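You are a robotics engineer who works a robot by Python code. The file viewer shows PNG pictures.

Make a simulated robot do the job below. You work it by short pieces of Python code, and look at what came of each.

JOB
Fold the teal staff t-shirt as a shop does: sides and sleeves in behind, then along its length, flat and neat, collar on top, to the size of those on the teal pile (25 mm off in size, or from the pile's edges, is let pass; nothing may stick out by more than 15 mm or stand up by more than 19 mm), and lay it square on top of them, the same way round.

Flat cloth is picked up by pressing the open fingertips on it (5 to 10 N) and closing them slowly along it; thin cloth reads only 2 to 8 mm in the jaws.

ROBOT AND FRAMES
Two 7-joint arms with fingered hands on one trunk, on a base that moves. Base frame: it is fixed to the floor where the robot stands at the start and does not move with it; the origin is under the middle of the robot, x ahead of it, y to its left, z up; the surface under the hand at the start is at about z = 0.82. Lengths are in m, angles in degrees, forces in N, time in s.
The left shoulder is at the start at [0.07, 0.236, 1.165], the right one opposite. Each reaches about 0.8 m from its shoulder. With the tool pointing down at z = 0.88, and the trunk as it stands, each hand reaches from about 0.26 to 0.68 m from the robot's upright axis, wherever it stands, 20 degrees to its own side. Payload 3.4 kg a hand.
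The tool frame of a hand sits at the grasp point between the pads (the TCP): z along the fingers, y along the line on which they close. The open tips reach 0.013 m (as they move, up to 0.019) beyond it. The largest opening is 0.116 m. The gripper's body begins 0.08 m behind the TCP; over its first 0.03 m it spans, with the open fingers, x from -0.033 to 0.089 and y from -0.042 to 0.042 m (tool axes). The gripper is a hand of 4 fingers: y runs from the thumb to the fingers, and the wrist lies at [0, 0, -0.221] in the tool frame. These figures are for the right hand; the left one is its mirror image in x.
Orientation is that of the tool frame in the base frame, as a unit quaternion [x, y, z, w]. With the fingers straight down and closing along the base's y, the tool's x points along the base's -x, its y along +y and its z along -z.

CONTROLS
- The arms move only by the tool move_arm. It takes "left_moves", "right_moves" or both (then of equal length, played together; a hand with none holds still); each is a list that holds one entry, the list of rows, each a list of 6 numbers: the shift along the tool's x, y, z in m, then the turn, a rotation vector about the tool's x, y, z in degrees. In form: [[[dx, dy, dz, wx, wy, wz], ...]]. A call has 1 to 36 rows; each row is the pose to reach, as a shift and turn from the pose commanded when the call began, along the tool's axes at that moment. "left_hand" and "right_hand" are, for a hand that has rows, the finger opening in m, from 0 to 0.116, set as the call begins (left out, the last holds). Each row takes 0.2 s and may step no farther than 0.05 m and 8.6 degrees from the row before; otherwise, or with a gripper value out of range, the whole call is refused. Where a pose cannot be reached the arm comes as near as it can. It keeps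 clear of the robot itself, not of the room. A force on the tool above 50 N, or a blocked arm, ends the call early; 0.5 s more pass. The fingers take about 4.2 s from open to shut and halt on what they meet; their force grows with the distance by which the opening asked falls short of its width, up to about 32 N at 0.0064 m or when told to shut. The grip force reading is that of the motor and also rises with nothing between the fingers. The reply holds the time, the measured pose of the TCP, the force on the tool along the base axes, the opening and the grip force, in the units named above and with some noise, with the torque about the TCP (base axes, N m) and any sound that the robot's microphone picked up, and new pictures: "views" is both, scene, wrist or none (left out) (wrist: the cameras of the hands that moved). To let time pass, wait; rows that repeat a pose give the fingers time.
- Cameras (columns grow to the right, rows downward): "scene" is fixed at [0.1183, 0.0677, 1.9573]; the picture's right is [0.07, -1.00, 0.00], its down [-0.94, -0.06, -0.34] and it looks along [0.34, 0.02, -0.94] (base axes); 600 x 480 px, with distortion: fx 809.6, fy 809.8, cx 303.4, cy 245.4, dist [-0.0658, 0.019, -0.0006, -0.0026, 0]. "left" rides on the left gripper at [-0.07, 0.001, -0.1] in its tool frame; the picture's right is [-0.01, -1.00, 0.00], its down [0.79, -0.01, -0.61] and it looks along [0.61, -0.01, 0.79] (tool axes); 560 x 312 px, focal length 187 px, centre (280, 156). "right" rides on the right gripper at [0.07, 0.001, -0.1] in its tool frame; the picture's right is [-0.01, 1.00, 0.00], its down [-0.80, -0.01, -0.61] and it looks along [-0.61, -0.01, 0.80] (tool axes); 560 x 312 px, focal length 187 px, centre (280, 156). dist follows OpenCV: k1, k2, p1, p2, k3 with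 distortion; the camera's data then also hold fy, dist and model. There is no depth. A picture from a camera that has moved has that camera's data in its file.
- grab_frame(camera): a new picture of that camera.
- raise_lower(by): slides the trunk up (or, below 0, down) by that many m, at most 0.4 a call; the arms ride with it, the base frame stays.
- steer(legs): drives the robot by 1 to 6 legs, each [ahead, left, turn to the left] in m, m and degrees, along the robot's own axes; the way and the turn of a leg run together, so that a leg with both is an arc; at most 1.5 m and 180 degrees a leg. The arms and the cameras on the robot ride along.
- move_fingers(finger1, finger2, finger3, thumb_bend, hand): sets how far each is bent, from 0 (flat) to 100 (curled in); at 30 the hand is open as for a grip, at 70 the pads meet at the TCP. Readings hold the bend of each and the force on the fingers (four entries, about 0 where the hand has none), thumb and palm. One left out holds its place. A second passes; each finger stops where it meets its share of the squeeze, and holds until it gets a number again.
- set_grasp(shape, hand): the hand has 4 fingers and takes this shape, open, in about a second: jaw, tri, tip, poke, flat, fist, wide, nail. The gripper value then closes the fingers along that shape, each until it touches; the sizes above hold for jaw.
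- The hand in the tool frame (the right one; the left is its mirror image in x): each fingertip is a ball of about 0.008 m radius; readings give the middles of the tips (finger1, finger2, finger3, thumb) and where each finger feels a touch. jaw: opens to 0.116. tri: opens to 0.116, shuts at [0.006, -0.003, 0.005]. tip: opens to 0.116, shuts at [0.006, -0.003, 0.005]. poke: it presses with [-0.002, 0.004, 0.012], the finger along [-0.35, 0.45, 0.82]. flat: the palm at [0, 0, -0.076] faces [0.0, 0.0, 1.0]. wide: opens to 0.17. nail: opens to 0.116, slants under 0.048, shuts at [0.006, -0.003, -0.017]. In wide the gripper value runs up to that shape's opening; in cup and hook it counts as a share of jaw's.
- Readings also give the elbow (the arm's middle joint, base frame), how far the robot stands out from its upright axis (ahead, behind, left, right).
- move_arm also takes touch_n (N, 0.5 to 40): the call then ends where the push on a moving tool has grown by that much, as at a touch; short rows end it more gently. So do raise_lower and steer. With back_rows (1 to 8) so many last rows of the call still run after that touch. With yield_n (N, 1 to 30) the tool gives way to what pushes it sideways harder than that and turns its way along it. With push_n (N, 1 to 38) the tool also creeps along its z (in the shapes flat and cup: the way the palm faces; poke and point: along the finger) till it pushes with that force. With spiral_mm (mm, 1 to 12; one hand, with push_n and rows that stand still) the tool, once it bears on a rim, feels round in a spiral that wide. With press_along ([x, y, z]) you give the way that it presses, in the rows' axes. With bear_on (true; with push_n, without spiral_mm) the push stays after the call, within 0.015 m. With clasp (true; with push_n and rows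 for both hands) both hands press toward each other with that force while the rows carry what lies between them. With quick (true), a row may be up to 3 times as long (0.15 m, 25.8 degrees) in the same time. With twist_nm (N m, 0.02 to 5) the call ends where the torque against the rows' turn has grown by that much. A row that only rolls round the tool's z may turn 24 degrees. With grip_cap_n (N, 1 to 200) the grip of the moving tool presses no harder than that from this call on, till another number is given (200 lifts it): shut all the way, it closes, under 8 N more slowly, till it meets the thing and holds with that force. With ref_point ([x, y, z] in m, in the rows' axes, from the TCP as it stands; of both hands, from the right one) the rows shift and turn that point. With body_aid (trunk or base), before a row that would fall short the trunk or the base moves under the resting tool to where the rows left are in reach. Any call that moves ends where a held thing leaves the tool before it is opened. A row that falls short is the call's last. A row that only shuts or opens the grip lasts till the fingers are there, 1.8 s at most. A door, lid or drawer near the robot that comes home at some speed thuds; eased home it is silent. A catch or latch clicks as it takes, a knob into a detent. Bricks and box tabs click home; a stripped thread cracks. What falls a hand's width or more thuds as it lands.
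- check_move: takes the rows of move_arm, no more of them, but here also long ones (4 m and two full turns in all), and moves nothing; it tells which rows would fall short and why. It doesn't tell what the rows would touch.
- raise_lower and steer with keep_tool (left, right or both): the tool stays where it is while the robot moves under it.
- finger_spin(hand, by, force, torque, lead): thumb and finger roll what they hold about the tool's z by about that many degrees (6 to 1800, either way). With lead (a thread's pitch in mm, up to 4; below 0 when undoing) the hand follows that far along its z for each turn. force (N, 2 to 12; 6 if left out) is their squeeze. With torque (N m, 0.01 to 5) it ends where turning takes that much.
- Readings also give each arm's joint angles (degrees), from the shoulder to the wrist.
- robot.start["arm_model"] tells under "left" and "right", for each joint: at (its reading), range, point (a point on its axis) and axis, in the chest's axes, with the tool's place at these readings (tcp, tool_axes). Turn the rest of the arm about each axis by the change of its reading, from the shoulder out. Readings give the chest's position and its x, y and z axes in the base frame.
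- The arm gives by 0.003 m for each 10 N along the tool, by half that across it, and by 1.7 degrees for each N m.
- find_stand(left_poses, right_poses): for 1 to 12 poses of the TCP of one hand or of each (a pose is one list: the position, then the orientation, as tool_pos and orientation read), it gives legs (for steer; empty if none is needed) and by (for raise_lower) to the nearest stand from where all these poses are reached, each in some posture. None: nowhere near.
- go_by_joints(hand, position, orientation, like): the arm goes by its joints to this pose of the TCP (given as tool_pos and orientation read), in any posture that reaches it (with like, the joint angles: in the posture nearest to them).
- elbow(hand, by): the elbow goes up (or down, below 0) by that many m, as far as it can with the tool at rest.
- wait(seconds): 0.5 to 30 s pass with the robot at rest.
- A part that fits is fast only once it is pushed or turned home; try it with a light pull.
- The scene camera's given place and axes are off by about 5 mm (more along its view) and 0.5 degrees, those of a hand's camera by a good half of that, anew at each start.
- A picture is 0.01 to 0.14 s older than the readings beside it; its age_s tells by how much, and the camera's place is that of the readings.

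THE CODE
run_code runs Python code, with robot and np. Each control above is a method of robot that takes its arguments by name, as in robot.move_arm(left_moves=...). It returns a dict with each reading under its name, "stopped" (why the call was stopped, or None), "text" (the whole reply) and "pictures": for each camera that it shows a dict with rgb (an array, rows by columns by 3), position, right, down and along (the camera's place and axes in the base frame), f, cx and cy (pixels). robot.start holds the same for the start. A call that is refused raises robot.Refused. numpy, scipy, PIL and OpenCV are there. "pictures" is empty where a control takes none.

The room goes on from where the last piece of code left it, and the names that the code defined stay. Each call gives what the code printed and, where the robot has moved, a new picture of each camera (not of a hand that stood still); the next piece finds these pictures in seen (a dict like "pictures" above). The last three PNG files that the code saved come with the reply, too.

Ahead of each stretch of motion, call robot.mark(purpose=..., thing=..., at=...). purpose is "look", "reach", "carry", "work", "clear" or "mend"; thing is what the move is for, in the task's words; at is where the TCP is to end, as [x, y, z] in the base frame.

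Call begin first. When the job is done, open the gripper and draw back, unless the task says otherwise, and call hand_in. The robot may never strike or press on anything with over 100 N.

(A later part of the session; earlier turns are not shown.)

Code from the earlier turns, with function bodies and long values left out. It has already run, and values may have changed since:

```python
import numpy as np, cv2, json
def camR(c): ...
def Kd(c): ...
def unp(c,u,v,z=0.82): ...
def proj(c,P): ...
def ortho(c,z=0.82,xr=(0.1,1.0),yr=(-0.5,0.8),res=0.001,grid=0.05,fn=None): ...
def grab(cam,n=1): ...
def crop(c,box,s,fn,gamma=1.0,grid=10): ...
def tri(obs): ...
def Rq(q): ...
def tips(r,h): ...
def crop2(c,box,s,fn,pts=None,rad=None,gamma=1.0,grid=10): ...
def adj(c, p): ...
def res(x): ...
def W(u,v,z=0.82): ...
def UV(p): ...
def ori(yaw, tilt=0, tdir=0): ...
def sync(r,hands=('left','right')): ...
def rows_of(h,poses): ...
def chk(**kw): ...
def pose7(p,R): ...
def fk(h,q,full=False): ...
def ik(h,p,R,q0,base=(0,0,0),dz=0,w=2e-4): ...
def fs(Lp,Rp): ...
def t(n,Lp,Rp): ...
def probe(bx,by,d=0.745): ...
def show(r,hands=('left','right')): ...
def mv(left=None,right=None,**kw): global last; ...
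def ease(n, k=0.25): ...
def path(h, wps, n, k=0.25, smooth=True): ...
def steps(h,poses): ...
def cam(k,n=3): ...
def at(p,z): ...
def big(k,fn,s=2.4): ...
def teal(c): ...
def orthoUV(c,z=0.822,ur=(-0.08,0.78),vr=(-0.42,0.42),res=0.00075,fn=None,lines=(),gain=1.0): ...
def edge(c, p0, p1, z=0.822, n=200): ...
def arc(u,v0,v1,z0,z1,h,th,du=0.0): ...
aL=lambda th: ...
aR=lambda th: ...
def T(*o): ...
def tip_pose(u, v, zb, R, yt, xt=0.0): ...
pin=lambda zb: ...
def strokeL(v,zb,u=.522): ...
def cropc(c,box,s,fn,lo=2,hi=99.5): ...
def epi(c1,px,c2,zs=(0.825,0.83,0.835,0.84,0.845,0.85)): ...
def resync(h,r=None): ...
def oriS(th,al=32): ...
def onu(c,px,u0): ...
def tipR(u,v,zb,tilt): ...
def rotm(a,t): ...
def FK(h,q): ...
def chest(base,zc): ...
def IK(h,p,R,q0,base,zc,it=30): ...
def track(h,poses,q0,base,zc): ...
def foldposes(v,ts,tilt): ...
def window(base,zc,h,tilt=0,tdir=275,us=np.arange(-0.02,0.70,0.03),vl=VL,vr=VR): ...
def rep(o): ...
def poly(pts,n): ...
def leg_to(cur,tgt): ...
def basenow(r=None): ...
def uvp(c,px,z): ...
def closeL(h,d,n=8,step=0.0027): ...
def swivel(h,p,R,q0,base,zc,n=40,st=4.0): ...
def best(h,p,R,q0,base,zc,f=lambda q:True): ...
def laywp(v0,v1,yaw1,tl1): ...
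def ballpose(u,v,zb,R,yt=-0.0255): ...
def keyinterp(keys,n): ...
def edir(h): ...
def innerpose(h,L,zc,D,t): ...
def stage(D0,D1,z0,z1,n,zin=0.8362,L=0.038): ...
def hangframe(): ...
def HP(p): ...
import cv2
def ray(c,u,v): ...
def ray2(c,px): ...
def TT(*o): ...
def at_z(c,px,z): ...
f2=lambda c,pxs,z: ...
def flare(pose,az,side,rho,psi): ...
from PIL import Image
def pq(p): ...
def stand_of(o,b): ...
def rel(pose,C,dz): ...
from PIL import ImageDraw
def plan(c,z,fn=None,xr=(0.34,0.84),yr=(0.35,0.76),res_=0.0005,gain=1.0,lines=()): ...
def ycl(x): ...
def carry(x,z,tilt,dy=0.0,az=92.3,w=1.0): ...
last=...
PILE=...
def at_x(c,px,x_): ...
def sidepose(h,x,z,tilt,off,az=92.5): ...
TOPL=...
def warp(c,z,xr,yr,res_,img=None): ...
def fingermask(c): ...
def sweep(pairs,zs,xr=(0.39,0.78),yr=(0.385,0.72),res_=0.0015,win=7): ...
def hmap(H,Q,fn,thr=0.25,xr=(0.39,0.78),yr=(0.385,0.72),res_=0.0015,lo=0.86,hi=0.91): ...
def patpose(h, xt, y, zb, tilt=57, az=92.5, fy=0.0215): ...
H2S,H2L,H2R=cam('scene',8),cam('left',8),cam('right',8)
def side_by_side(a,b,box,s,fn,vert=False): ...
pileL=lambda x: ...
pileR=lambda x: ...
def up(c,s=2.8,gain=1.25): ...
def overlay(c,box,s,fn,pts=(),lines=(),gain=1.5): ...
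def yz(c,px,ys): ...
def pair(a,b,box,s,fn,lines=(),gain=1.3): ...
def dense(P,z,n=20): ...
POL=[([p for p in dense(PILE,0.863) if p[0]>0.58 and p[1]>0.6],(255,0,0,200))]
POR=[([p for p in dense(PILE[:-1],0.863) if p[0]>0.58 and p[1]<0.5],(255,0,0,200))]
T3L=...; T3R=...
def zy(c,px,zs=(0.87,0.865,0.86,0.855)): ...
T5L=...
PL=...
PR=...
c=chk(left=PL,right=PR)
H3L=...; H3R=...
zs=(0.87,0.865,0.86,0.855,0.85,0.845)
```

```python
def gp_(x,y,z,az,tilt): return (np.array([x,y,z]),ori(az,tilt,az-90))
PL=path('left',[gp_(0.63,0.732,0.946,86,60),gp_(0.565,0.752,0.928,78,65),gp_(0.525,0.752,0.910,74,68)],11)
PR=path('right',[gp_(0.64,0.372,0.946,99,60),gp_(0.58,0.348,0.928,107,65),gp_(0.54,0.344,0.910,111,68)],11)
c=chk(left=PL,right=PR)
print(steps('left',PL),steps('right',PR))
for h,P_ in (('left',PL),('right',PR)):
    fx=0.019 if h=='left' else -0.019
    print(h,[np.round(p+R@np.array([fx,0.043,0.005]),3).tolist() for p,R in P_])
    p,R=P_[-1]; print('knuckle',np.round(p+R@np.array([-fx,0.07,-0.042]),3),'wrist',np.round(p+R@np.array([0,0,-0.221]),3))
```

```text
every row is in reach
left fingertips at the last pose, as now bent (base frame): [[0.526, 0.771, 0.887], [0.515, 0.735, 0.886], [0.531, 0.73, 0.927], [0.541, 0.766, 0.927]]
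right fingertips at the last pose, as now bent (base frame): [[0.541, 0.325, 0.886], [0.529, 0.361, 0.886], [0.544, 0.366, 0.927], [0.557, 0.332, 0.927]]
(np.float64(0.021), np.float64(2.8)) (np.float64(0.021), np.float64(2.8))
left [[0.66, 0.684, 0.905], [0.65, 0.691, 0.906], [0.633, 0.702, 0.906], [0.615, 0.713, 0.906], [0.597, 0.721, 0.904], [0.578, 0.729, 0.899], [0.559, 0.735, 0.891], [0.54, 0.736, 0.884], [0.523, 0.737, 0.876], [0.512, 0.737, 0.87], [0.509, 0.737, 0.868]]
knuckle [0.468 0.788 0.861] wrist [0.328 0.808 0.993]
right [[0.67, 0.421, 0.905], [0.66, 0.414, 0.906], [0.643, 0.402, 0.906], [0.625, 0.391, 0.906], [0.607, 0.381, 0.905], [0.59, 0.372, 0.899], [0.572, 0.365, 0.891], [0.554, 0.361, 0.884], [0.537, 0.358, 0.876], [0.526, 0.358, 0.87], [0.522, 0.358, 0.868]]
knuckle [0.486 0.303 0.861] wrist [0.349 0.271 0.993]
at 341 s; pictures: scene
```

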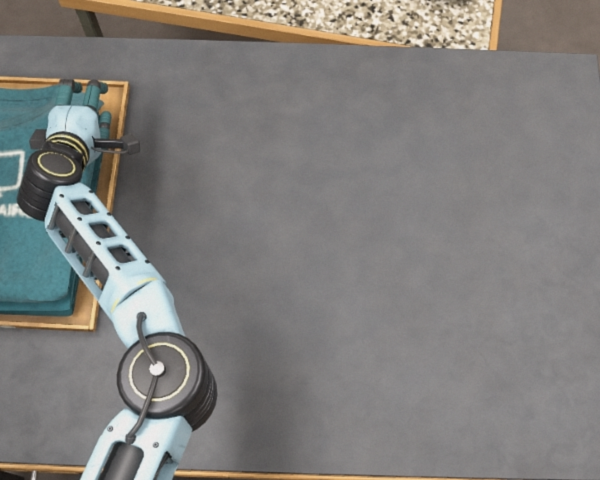

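```python
PL=path('left',[gp_(0.635,0.734,0.952,86,60),gp_(0.565,0.752,0.930,78,65),gp_(0.525,0.752,0.910,74,68)],11)
PR=path('right',[gp_(0.645,0.370,0.952,99,60),gp_(0.58,0.348,0.930,107,65),gp_(0.54,0.344,0.910,111,68)],11)
robot.mark(purpose='look',thing='height of the folded teal t-shirt on the pile',at=[float(v) for v in PL[-1][0]])
r=mv(PL,PR,left_hand=0.07,right_hand=0.07); show(r)
M1S=cam('scene'); M1L=cam('left',5); M1R=cam('right',5)
up(M1L,3,1.3).save('a.png'); up(M1R,3,1.1).save('b.png'); overlay(M1S,(0,60,160,340),4.5,'c.png',gain=1.3)
print(M1L['position'],M1R['position'])
```

```text
t 344.3 stopped: None base [-0.0762, 0.53, 2.3] chest [-0.0736, 0.5306, 1.1322]
  left [0.5234 0.7523 0.9085] uv [1.097 0.033] dcmd mm [-1.6  0.3 -1.5] deg [-0.3 -0.1 -0.1] F [-1.3, -2.7, 5.1] gap 0.0705 grip 0.0 ff [0.1, 0.1, 0.0, 0.1, 0.0, 0.0] q [29.5, 56.1, -44.7, 112.4, -164.2, 33.9, 48.1]
  right [0.5383 0.3442 0.9085] uv [0.689 0.012] dcmd mm [-1.7  0.2 -1.5] deg [ 0.1  0.1 -0.3] F [-0.5, 3.3, 0.8] gap 0.0702 grip 0.1 ff [0.1, 0.0, 0.0, 0.0, 0.0, 0.0] q [32.8, 60.1, -49.0, 112.4, -164.3, 31.4, 51.9]
[0.4546919  0.84497466 0.94628798] [0.47726315 0.24614329 0.94359593]
at 344 s; pictures: scene, right, left, a.png, b.png, c.png
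```

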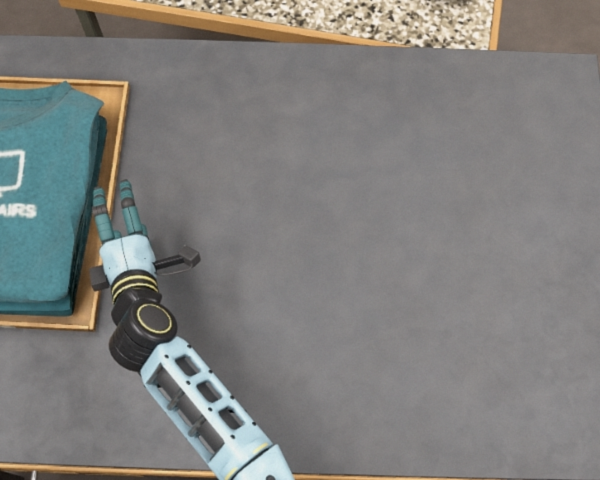

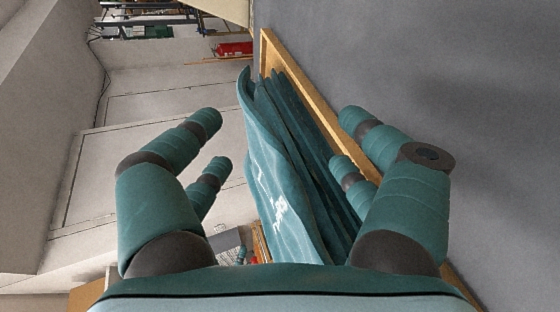

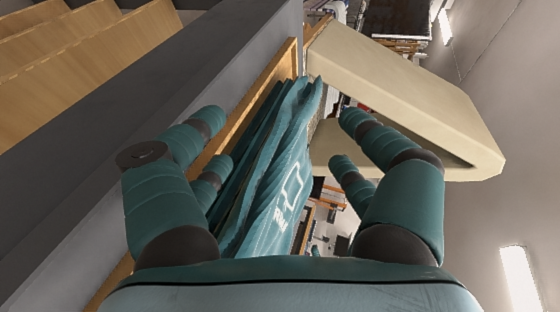

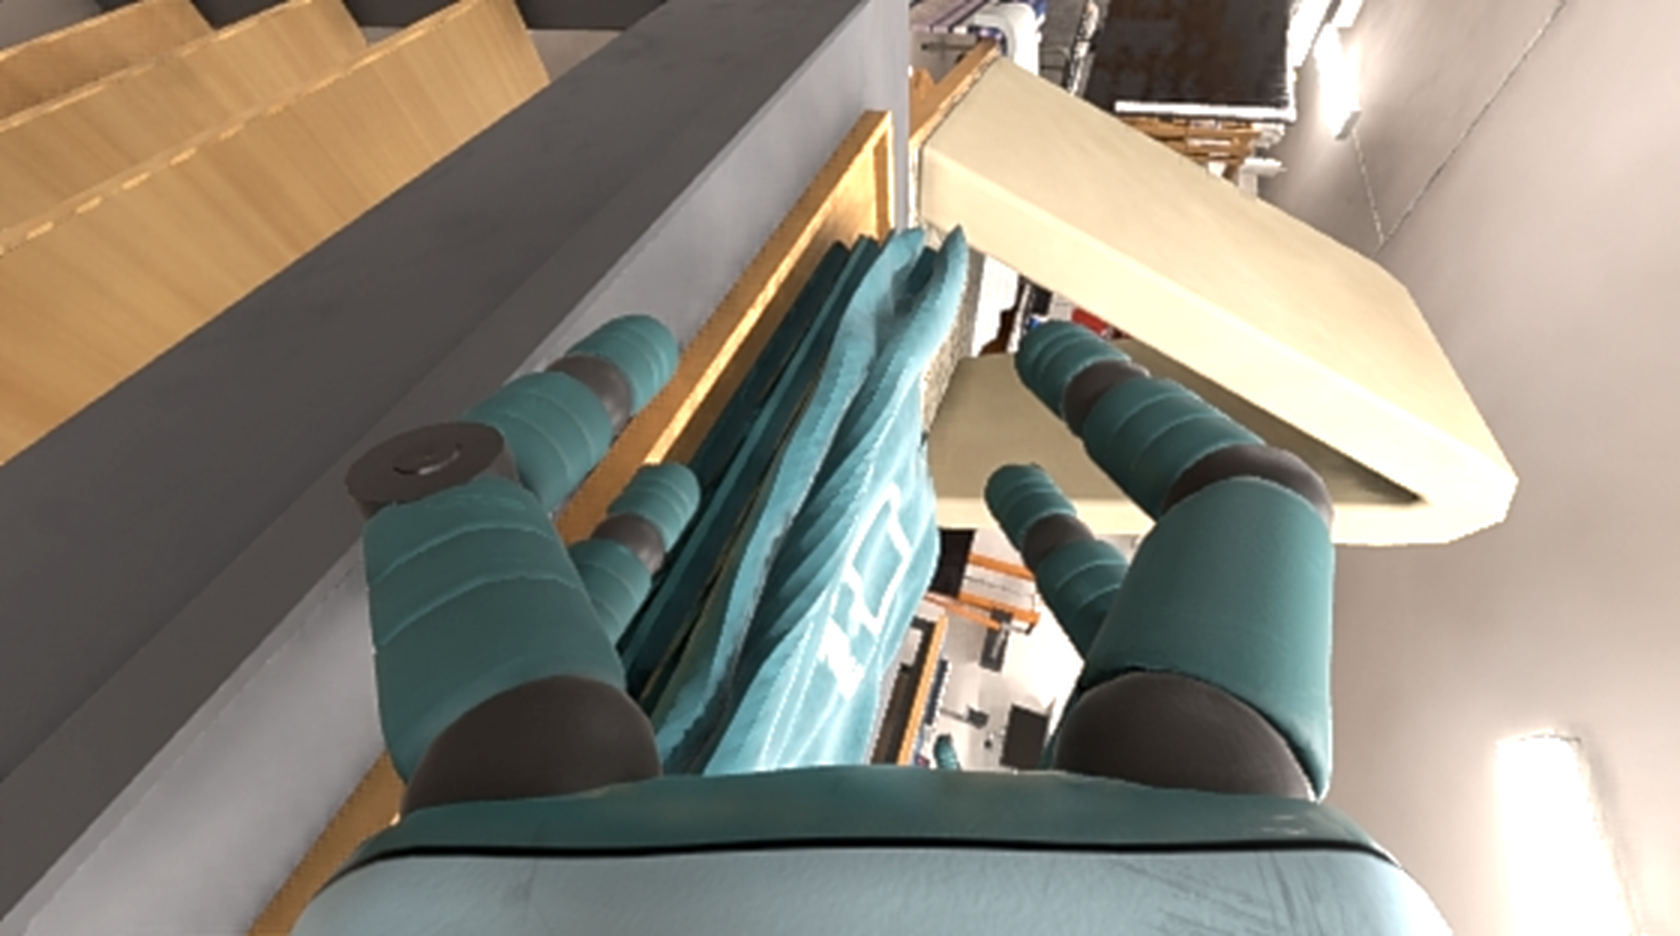

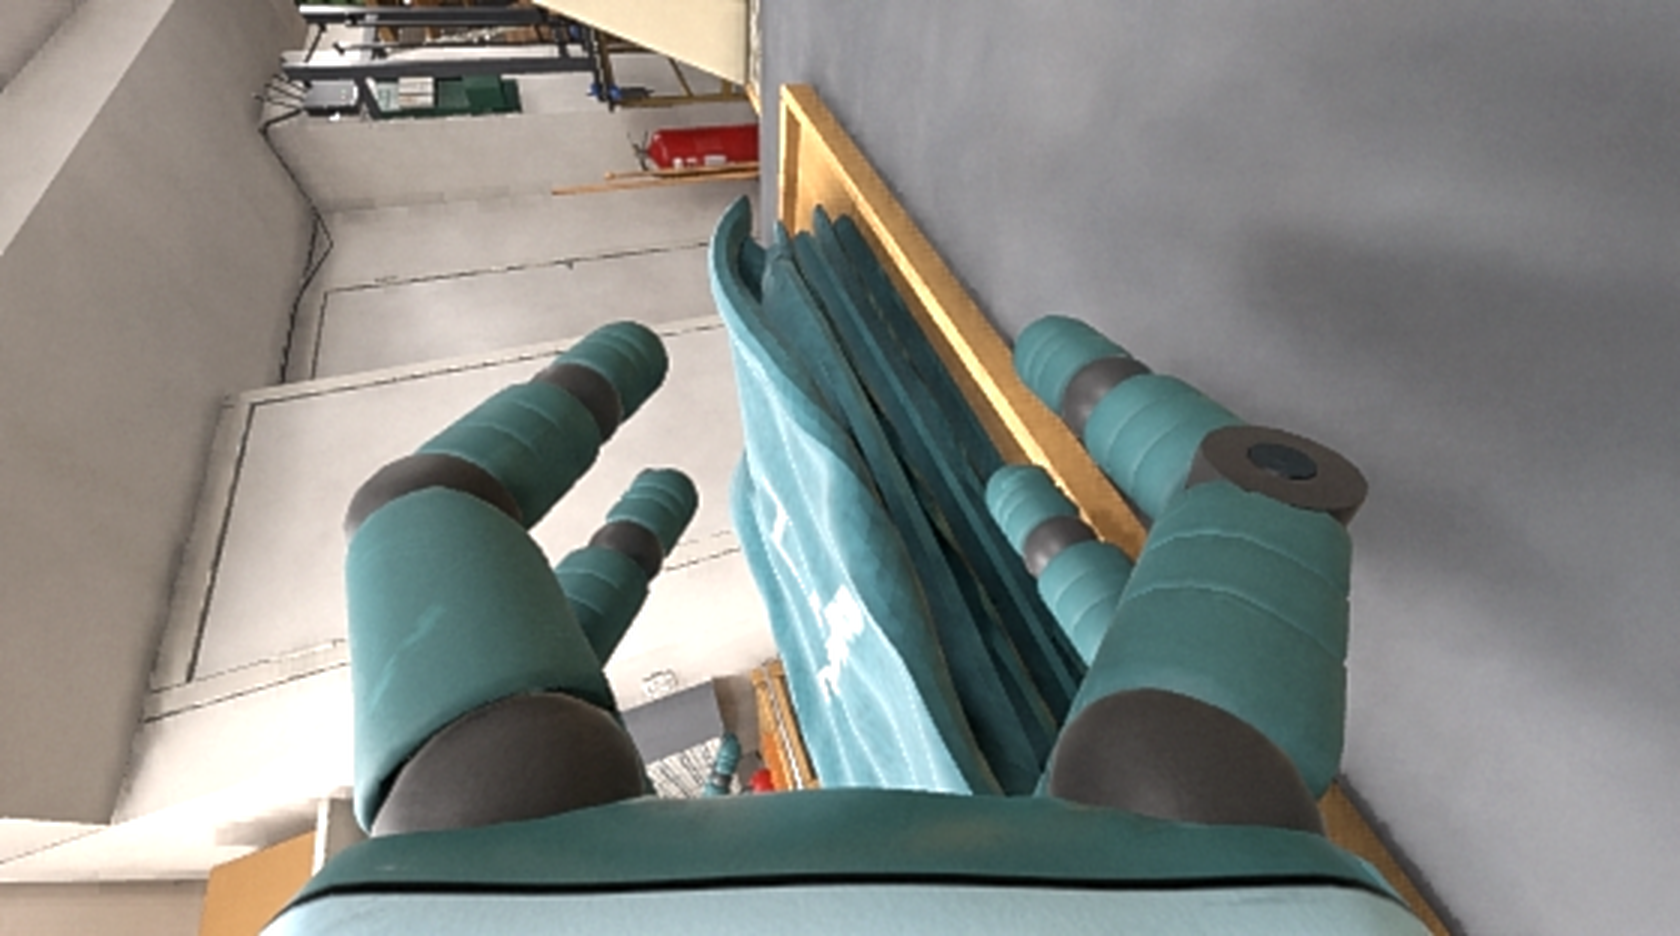

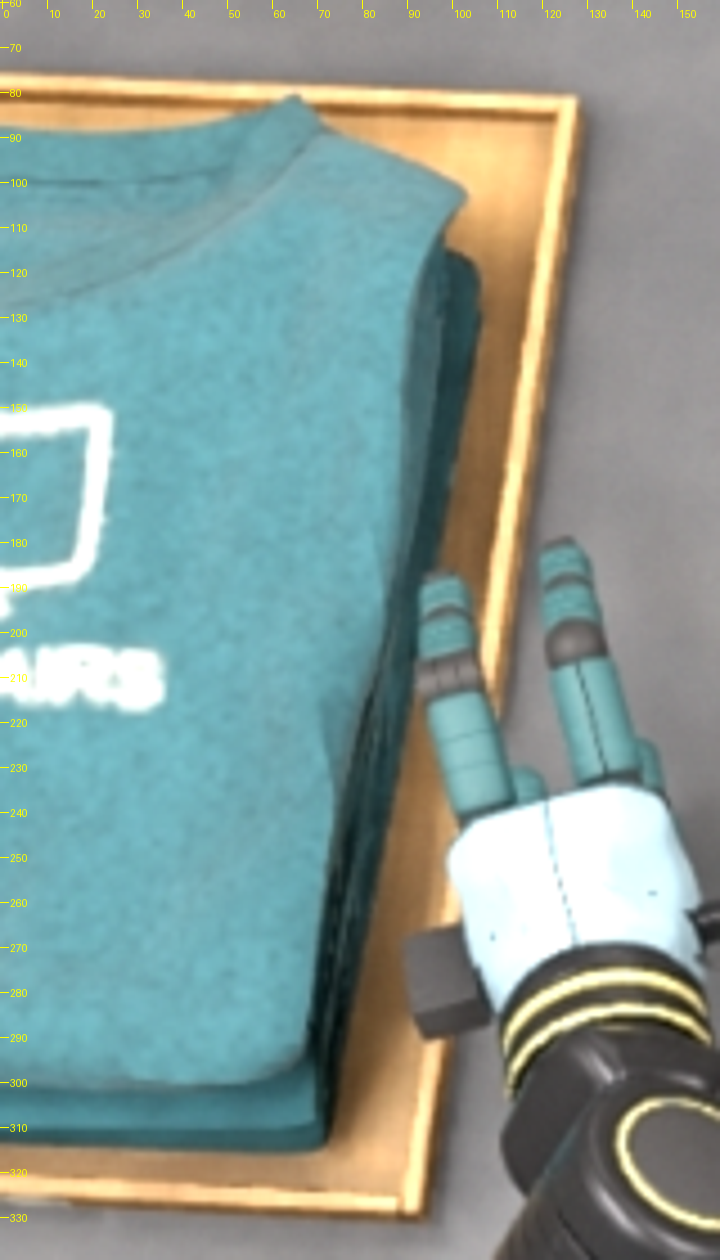

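```python
def elev(c,yf,xr=(0.45,0.78),zr=(0.83,0.925),res_=0.00022,gain=1.3,label=''):
    xs_=np.arange(xr[0],xr[1],res_); zs_=np.arange(zr[1],zr[0],-res_); Z,X=np.meshgrid(zs_,xs_,indexing='ij')
    Pw=np.stack([X.ravel(),yf(X.ravel()),Z.ravel()],1); q=np.array(proj(c,Pw),np.float32).reshape(X.shape+(2,))
    im=cv2.remap(np.float32(c['rgb']),q[...,0],q[...,1],cv2.INTER_CUBIC); im=Image.fromarray(np.uint8(np.clip(im*gain,0,255))); d=ImageDraw.Draw(im,'RGBA')
    for z_ in np.arange(0.84,0.921,0.01): d.line([(0,(zr[1]-z_)/res_),(im.width,(zr[1]-z_)/res_)],fill=(255,0,0,150) if abs(z_-0.9)<1e-4 else (255,255,0,70)); d.text((2,(zr[1]-z_)/res_),f'{z_:.2f}',fill='white')
    for x_ in np.arange(0.45,0.78,0.05): d.line([((x_-xr[0])/res_,0),((x_-xr[0])/res_,im.height)],fill=(255,255,0,70)); d.text(((x_-xr[0])/res_+2,2),f'{x_:.2f}',fill='yellow')
    d.text((300,12),label,fill='red')
    return im
def stack(ims,fn):
    im=Image.new('RGB',(max(i.width for i in ims),sum(i.height for i in ims))); y_=0
    for i in ims: im.paste(i,(0,y_)); y_+=i.height
    im.save(fn)
yLr=lambda x: pileL(x)-0.018
yRr=lambda x: pileR(x)+0.006
stack([elev(M1L,yLr,label='left ridge from left'),elev(M1R,yLr,gain=1.1,label='left ridge from right')],'a.png')
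stack([elev(M1R,yRr,gain=1.1,label='right ridge from right'),elev(M1L,yRr,label='right ridge from left')],'b.png')
```

```text
at 344 s; pictures: a.png, b.png
```

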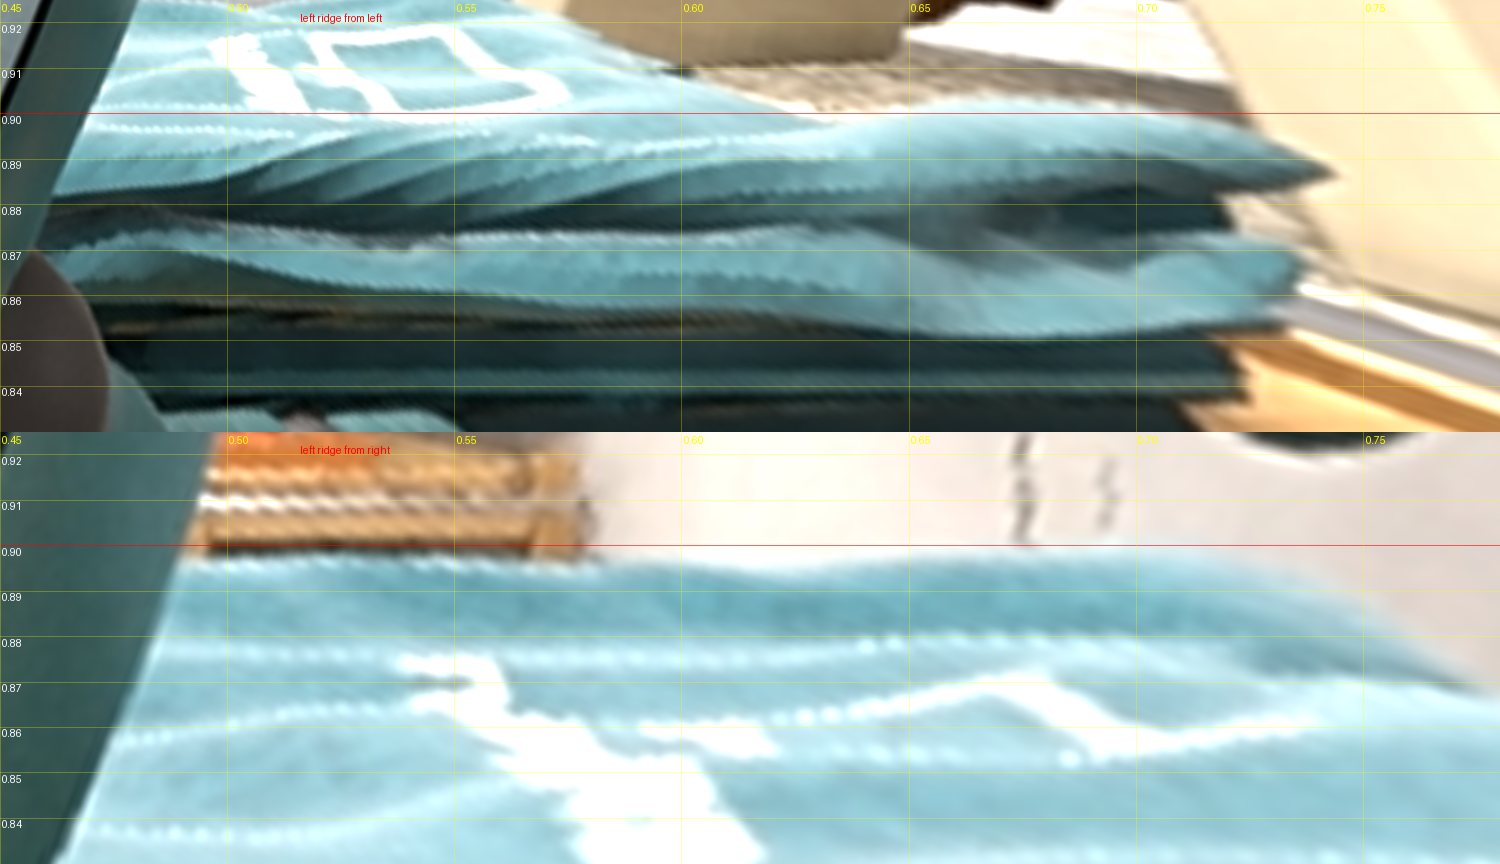

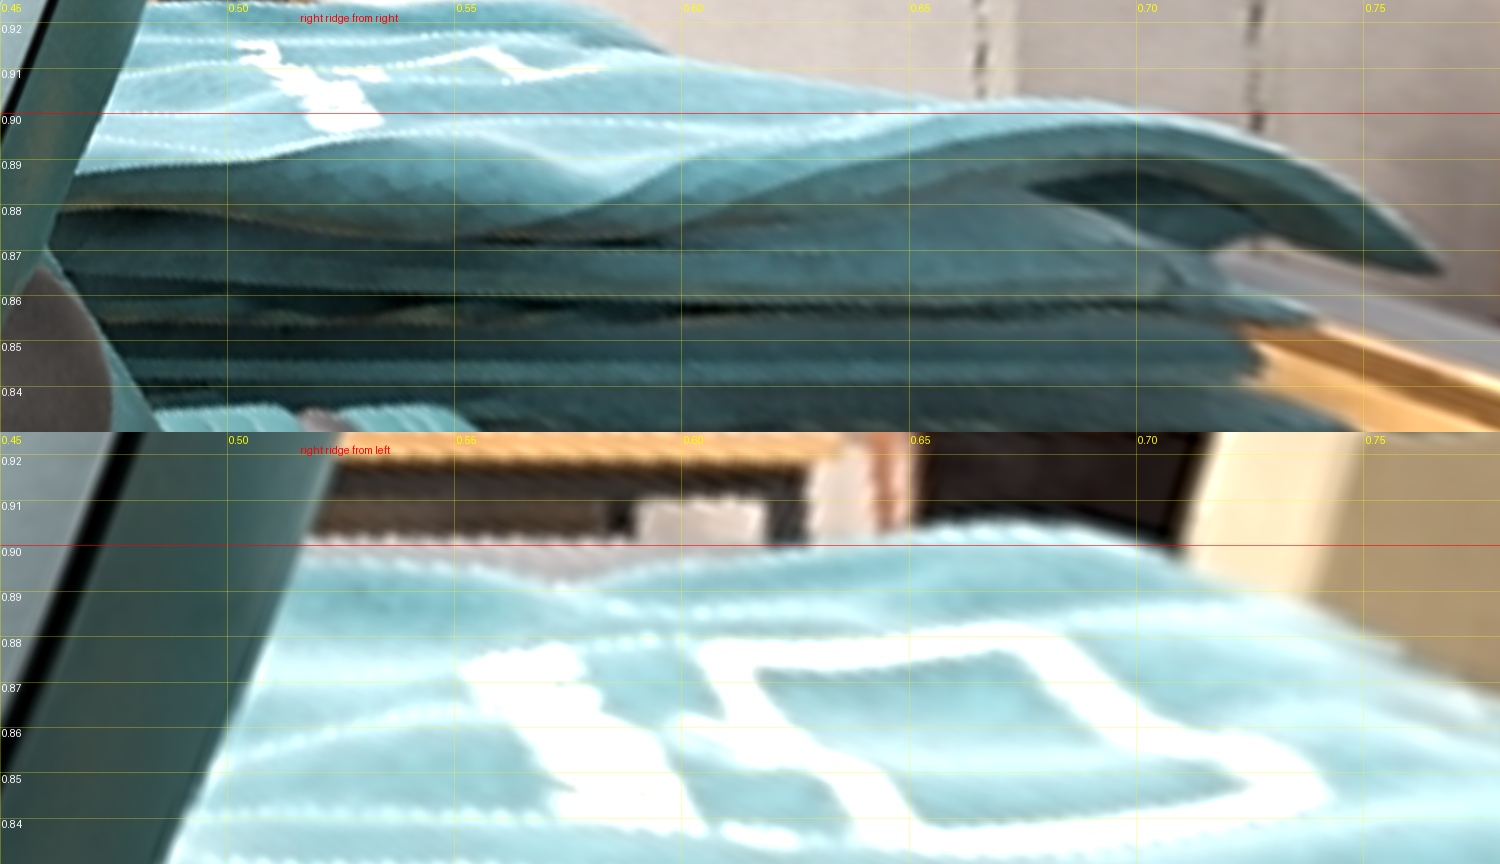

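```python
a=plan(M1S,0.865,None,xr=(0.38,0.80),yr=(0.37,0.53),res_=0.0004,gain=1.5,lines=[PILE])
b=plan(M1S,0.89,None,xr=(0.38,0.80),yr=(0.37,0.53),res_=0.0004,gain=1.5,lines=[PILE])
im=Image.new('RGB',(a.width*2,a.height)); im.paste(a,(0,0)); im.paste(b,(a.width,0)); im.save('a.png')
overlay(M1L,(215,65,325,265),6,'b.png',gain=1.15); overlay(M1R,(230,55,350,270),6,'c.png',gain=1.0)
```

```text
at 344 s; pictures: a.png, b.png, c.png
```

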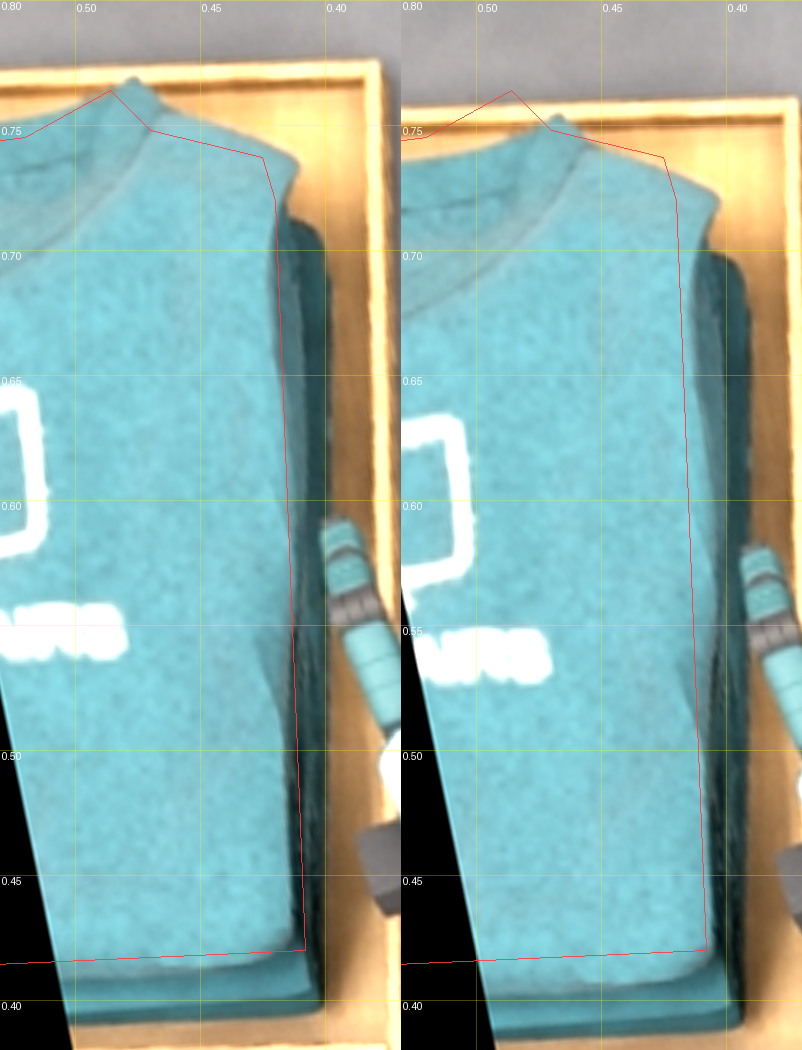

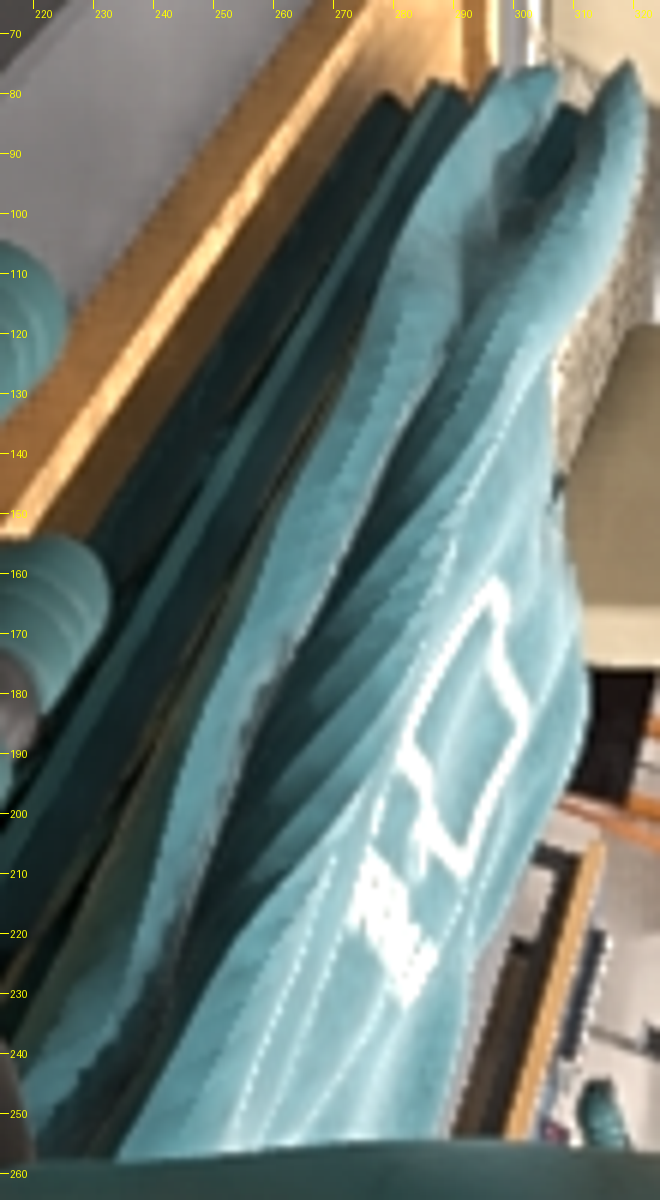

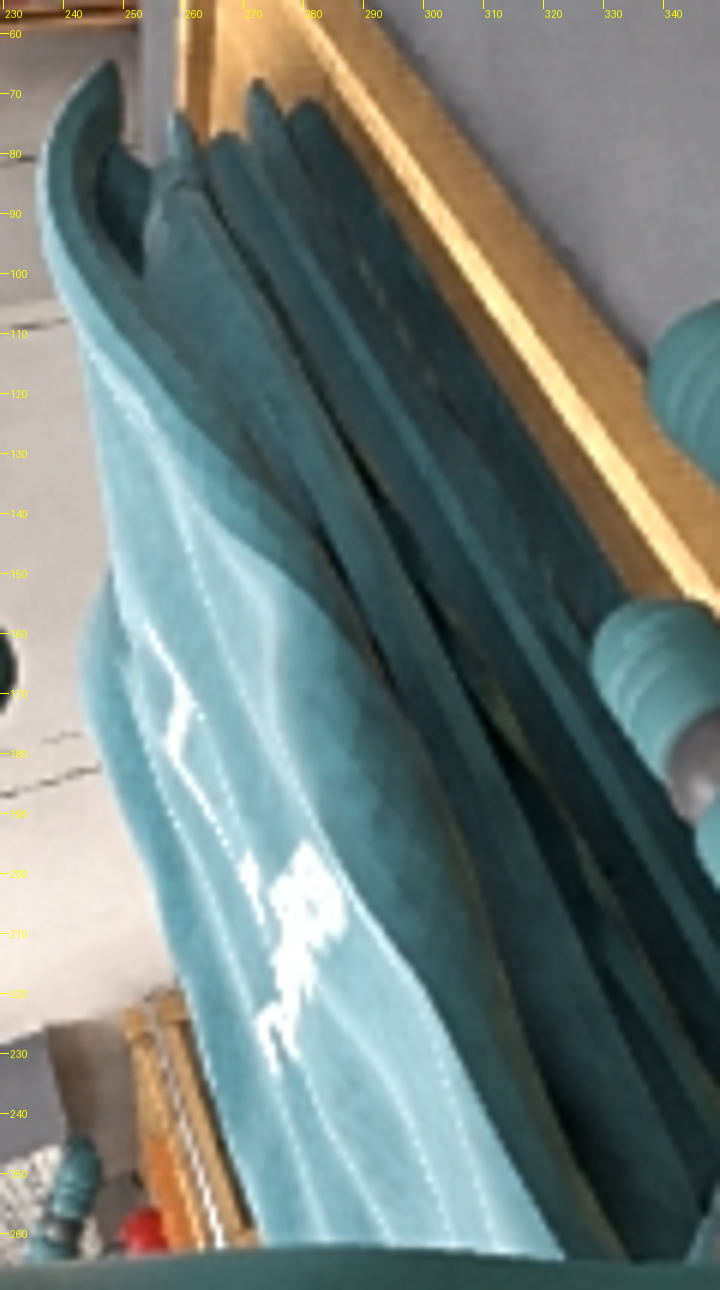

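```python
print('logo far right',TT((M1S,(22,152)),(M1L,(301,184))))
print('logo near right',TT((M1S,(18.5,186.5)),(M1L,(291,208))))
print('text right',TT((M1S,(34,210)),(M1L,(284,228)),(M1R,(284,201))))
print('far left',at_z(M1L,(297,162.5),0.88), at_z(M1L,(297,162.5),0.875), 'near left',at_z(M1L,(282.5,192),0.88),at_z(M1L,(282.5,192),0.875))
print('TOP far left',[np.round(at_z(TOPL,proj(TOPL,np.array([[0.633,0.586,0.875]]))[0],z),3) for z in (0.875,0.88,0.885)])
print('far left tri',TT((M1L,(297,162.5)),(TOPL,proj(TOPL,np.array([[0.633,0.586,0.875]]))[0])))
print('near left tri',TT((M1L,(282.5,192)),(TOPL,proj(TOPL,np.array([[0.575,0.586,0.875]]))[0])))
print('L shoulder',TT((M1L,(319.5,75)),(H3L,(264,120.5))))
print('R shoulder',TT((M1R,(247.5,64.5)),(M1S,(103,103))))
```

```text
logo far right (array([0.63058407, 0.50994543, 0.89048278]), np.float64(0.0012181904499306386))
logo near right (array([0.57744713, 0.50576963, 0.88702029]), np.float64(0.0020229383157905887))
text right (array([0.54478293, 0.47799503, 0.8819702 ]), np.float64(0.0032308367959385177))
far left [0.64265207 0.56512444 0.88      ] [0.65682962 0.54401577 0.875     ] near left [0.57150691 0.58154083 0.88      ] [0.58031809 0.56167042 0.875     ]
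TOP far left [array([0.633, 0.586, 0.875]), array([0.63 , 0.589, 0.88 ]), array([0.627, 0.592, 0.885])]
far left tri (array([0.62470328, 0.59322893, 0.8867256 ]), np.float64(0.0007878292472050803))
near left tri (array([0.57000842, 0.59003919, 0.88222604]), np.float64(0.0020954841495057584))
L shoulder (array([0.73857049, 0.68293145, 0.88846247]), np.float64(0.0011513883219406492))
R shoulder (array([0.72900805, 0.40599896, 0.87583009]), np.float64(0.0018163197193091763))
at 344 s; pictures: none, as the robot has not moved
```

```python
def toolray(px):
    rt=np.array([-0.01,-1,0]); dn=np.array([0.79,-0.01,-0.61]); al=np.array([0.61,-0.01,0.79])
    return np.array([-0.07,0.001,-0.1]), al+rt*(px[0]-280)/187+dn*(px[1]-156)/187
for n,px in (('27',(170,147)),('70',(142,153))):
    a,d=toolray(px); print(n,[np.round(a+d*(x_-a[0])/d[0],4) for x_ in (-0.031,-0.029)])
for n,px,x_ in (('dip27',(228,128),-0.019),('dip70',(197,128),-0.019),('in dip27',(235,179),0.019),('in dip70',(211,180),0.019)):
    a,d=toolray(px); print(n,np.round(a+d*(x_-a[0])/d[0],4))
print(last['left_fingertips'],last['right_fingertips'])
```

```text
27 [array([-0.031 ,  0.0401, -0.0447]), array([-0.029 ,  0.0421, -0.0419])]
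70 [array([-0.031 ,  0.048 , -0.0484]), array([-0.029 ,  0.0504, -0.0458])]
dip27 [-0.019   0.0288 -0.0091]
dip70 [-0.019   0.0458 -0.0094]
in dip27 [ 0.019   0.0298 -0.0103]
in dip70 [ 0.019   0.0455 -0.0114]
[[-0.0193, 0.0425, 0.0051], [0.0189, 0.043, 0.0043], [0.0194, -0.043, 0.0051], [-0.0178, -0.0431, 0.0043]] [[0.0192, 0.0431, 0.0045], [-0.0192, 0.0431, 0.0052], [-0.019, -0.0429, 0.0052], [0.0177, -0.0429, 0.0054]]
at 344 s; pictures: none, as the robot has not moved
```

```python
def pp(h,xt,y,zb,az,tilt=77): return patpose(h,xt,y,zb,tilt=tilt,az=az,fy=0.043)
PL=path('left',[pp('left',0.585,0.728,0.900,78,72),pp('left',0.680,0.690,0.920,83,76),pp('left',0.712,0.672,0.912,85)],9)
PR=path('right',[pp('right',0.590,0.368,0.900,106,72),pp('right',0.675,0.408,0.920,100,76),pp('right',0.705,0.428,0.912,98)],9)
for z_ in (0.902,0.892,0.884,0.878,0.8755,0.8755):
    PL.append(pp('left',0.712,0.672,z_,85)); PR.append(pp('right',0.705,0.428,z_,98))
c=chk(left=PL,right=PR); print(steps('left',PL),steps('right',PR))
for h,P_ in (('left',PL),('right',PR)):
    fx=0.019 if h=='left' else -0.019
    print(h,[np.round(p+R@np.array([fx,0.043,0.005]),3).tolist() for p,R in P_[:9]])
    p,R=P_[-1]; print('knuckle',np.round(p+R@np.array([fx,0.05,-0.046]),3),'body',np.round(p+R@np.array([fx,0.042,-0.08]),3),'wrist',np.round(p+R@np.array([0,0,-0.221]),3))
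if 'every row is in reach' in c['text']:
    robot.mark(purpose='work',thing='long edges of the folded teal t-shirt (pat flat)',at=[float(v) for v in PL[-1][0]])
    r=mv(PL,PR); show(r)
    for h in ('left','right'): print(h,np.round(tips(r,h),4))
    P1L=cam('left'); P1R=cam('right')
    up(P1L,3,1.5).save('a.png'); up(P1R,3,1.3).save('b.png')
```

```text
left hand would fall short: row 6, 7, 8, 9, 10, 11, 12, 13, 14, 15 (row 6: joint 5 at its end (1 is at the shoulder); short by 0.032 m and 2.0 degrees; another posture of the arm reaches the last pose; with body_aid the robot looks for a place from which the rows are in reach)
right hand would fall short: row 6, 7, 8, 9, 10, 11, 12, 13, 14, 15 (row 6: joint 5 at its end (1 is at the shoulder); short by 0.022 m and 2.0 degrees; another posture of the arm reaches the last pose; with body_aid the robot looks for a place from which the rows are in reach)
left fingertips at the last pose, as now bent (base frame): [[0.714, 0.71, 0.883], [0.711, 0.672, 0.882], [0.73, 0.67, 0.966], [0.733, 0.707, 0.966]]
right fingertips at the last pose, as now bent (base frame): [[0.708, 0.39, 0.882], [0.704, 0.428, 0.882], [0.723, 0.43, 0.966], [0.728, 0.393, 0.966]]
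(np.float64(0.033), np.float64(2.2)) (np.float64(0.031), np.float64(2.5))
left [[0.515, 0.737, 0.873], [0.534, 0.735, 0.885], [0.564, 0.731, 0.9], [0.594, 0.726, 0.911], [0.625, 0.716, 0.92], [0.656, 0.702, 0.926], [0.686, 0.687, 0.928], [0.706, 0.676, 0.922], [0.712, 0.672, 0.92]]
knuckle [0.661 0.676 0.888] body [0.63  0.679 0.904] wrist [0.504 0.709 0.976]
right [[0.528, 0.358, 0.873], [0.545, 0.36, 0.885], [0.572, 0.364, 0.9], [0.598, 0.37, 0.911], [0.626, 0.381, 0.92], [0.654, 0.396, 0.926], [0.682, 0.412, 0.927], [0.699, 0.424, 0.922], [0.705, 0.428, 0.92]]
knuckle [0.654 0.421 0.888] body [0.623 0.417 0.904] wrist [0.499 0.38  0.976]
at 344 s; pictures: scene
```

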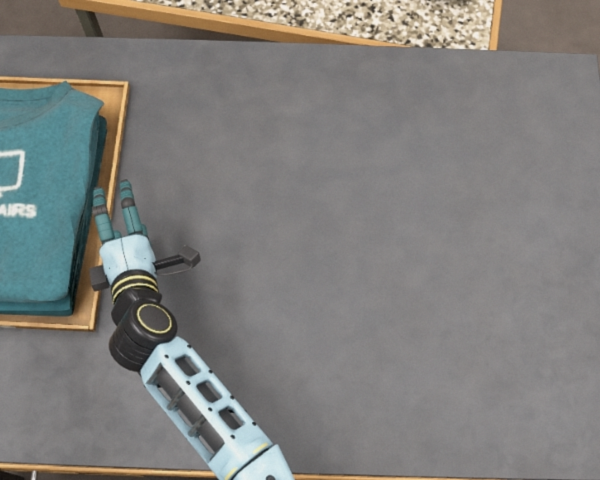

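```python
def pq(h,xt,y,zb,az,tilt=61): return patpose(h,xt,y,zb,tilt=tilt,az=az)
PL=path('left',[pq('left',0.585,0.728,0.915,77,64),pq('left',0.680,0.690,0.923,82,61),pq('left',0.712,0.672,0.912,84)],10)
PR=path('right',[pq('right',0.590,0.368,0.915,107,64),pq('right',0.675,0.408,0.923,101,61),pq('right',0.705,0.428,0.912,99)],10)
for z_ in (0.902,0.892,0.884,0.878,0.8755,0.8755):
    PL.append(pq('left',0.712,0.672,z_,84)); PR.append(pq('right',0.705,0.428,z_,99))
c=chk(left=PL,right=PR); print(steps('left',PL),steps('right',PR))
for h,P_ in (('left',PL),('right',PR)):
    fx=0.019 if h=='left' else -0.019
    print(h,[np.round(p+R@np.array([fx,max(0.0215,0.043-0.0027*(i-1)),0.005]),3).tolist() for i,(p,R) in enumerate(P_[:10])])
    p,R=P_[-1]; print('knuckle',np.round(p+R@np.array([fx,0.042,-0.042]),3),'wrist',np.round(p+R@np.array([0,0,-0.221]),3))
```

```text
every row is in reach
left fingertips at the last pose, as now bent (base frame): [[0.705, 0.711, 0.864], [0.7, 0.673, 0.863], [0.742, 0.669, 0.938], [0.746, 0.705, 0.938]]
right fingertips at the last pose, as now bent (base frame): [[0.699, 0.389, 0.864], [0.694, 0.426, 0.863], [0.735, 0.432, 0.938], [0.741, 0.396, 0.938]]
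(np.float64(0.03), np.float64(1.8)) (np.float64(0.027), np.float64(2.1))
left [[0.512, 0.737, 0.869], [0.528, 0.736, 0.882], [0.553, 0.733, 0.898], [0.579, 0.729, 0.909], [0.607, 0.722, 0.915], [0.635, 0.71, 0.92], [0.663, 0.697, 0.924], [0.69, 0.684, 0.924], [0.706, 0.675, 0.92], [0.712, 0.672, 0.92]]
knuckle [0.661 0.677 0.888] wrist [0.528 0.71  1.012]
right [[0.526, 0.357, 0.869], [0.539, 0.359, 0.882], [0.562, 0.362, 0.899], [0.585, 0.366, 0.909], [0.61, 0.375, 0.915], [0.635, 0.387, 0.92], [0.66, 0.401, 0.924], [0.685, 0.415, 0.924], [0.699, 0.425, 0.92], [0.705, 0.428, 0.92]]
knuckle [0.655 0.42  0.888] wrist [0.523 0.38  1.012]
at 344 s; pictures: scene
```

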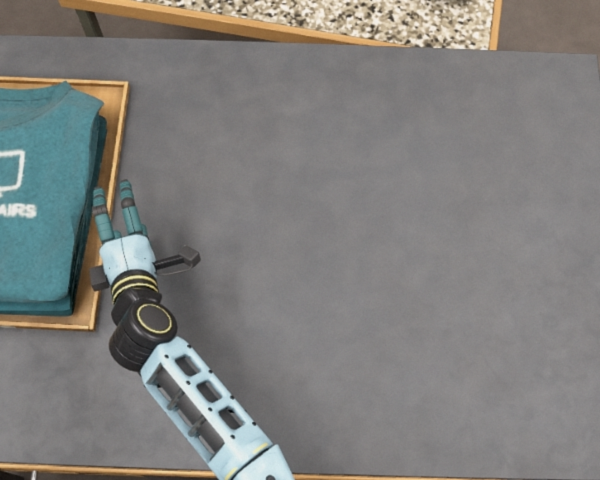

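```python
robot.mark(purpose='reach',thing='long edges of the folded teal t-shirt',at=[float(v) for v in PL[9][0]])
r=mv(PL[:10],PR[:10],left_hand=0.027,right_hand=0.027); show(r)
if abs(r['left_finger_gap']-0.027)<0.003 and abs(r['right_finger_gap']-0.027)<0.003:
    robot.mark(purpose='work',thing='long edges of the folded teal t-shirt (pat flat)',at=[float(v) for v in PL[-1][0]])
    r=mv(PL[10:],PR[10:],touch_n=8); show(r)
    if r['stopped']: resync('left'); resync('right')
    for h in ('left','right'): print(h,np.round(tips(r,h),4))
P1L=cam('left'); P1R=cam('right')
up(P1L,3,1.5).save('a.png'); up(P1R,3,1.3).save('b.png')
```

```text
t 346.9 stopped: None base [-0.0762, 0.53, 2.3] chest [-0.0719, 0.5306, 1.1322]
  left [0.7194 0.6902 0.9396] uv [1.018 0.222] dcmd mm [-0.6 -0.1 -1.6] deg [-0.2 -0.2 -0.2] F [-2.1, -2.0, 4.3] gap 0.0273 grip 0.1 ff [0.0, 0.1, 0.1, 0.0, 0.0, 0.1] q [65.7, 13.0, -53.4, 49.8, -154.2, 38.7, 30.4]
  right [0.7131 0.4099 0.9391] uv [0.739 0.192] dcmd mm [-0.8 -0.3 -2.1] deg [ 0.3  0.1 -0.1] F [-1.3, 2.9, 1.0] gap 0.027 grip 0.1 ff [0.0, 0.1, 0.1, 0.1, 0.0, 0.0] q [63.6, 20.1, -55.9, 60.3, -155.2, 42.3, 36.8]
t 349.2 stopped: None base [-0.0762, 0.53, 2.3] chest [-0.0733, 0.5305, 1.1323]
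  left [0.7194 0.6895 0.9037] uv [1.017 0.222] dcmd mm [-0.6 -0.8 -1. ] deg [-0.4  0.  -0.2] F [-1.7, -2.9, 8.1] gap 0.0273 grip 0.1 ff [0.1, 0.1, 0.0, 0.0, 0.0, 0.0] q [63.8, 10.9, -54.0, 44.5, -155.8, 33.5, 31.1]
  right [0.7127 0.4102 0.904 ] uv [0.74  0.191] dcmd mm [-1.2  0.  -0.7] deg [ 0.5  0.1 -0.1] F [-0.8, 3.2, 4.8] gap 0.0267 grip 0.0 ff [0.2, 0.0, 0.0, 0.1, 0.1, 0.0] q [61.1, 18.5, -56.4, 56.3, -157.7, 37.8, 38.1]
left [[0.7159 0.7089 0.8825]
 [0.7106 0.6711 0.8843]
 [0.7322 0.6692 0.9205]
 [0.7354 0.7055 0.9206]]
right [[0.7094 0.3909 0.8839]
 [0.7033 0.4285 0.8849]
 [0.7224 0.4306 0.9206]
 [0.7297 0.3954 0.9199]]
at 349 s; pictures: scene, right, left, a.png, b.png
```

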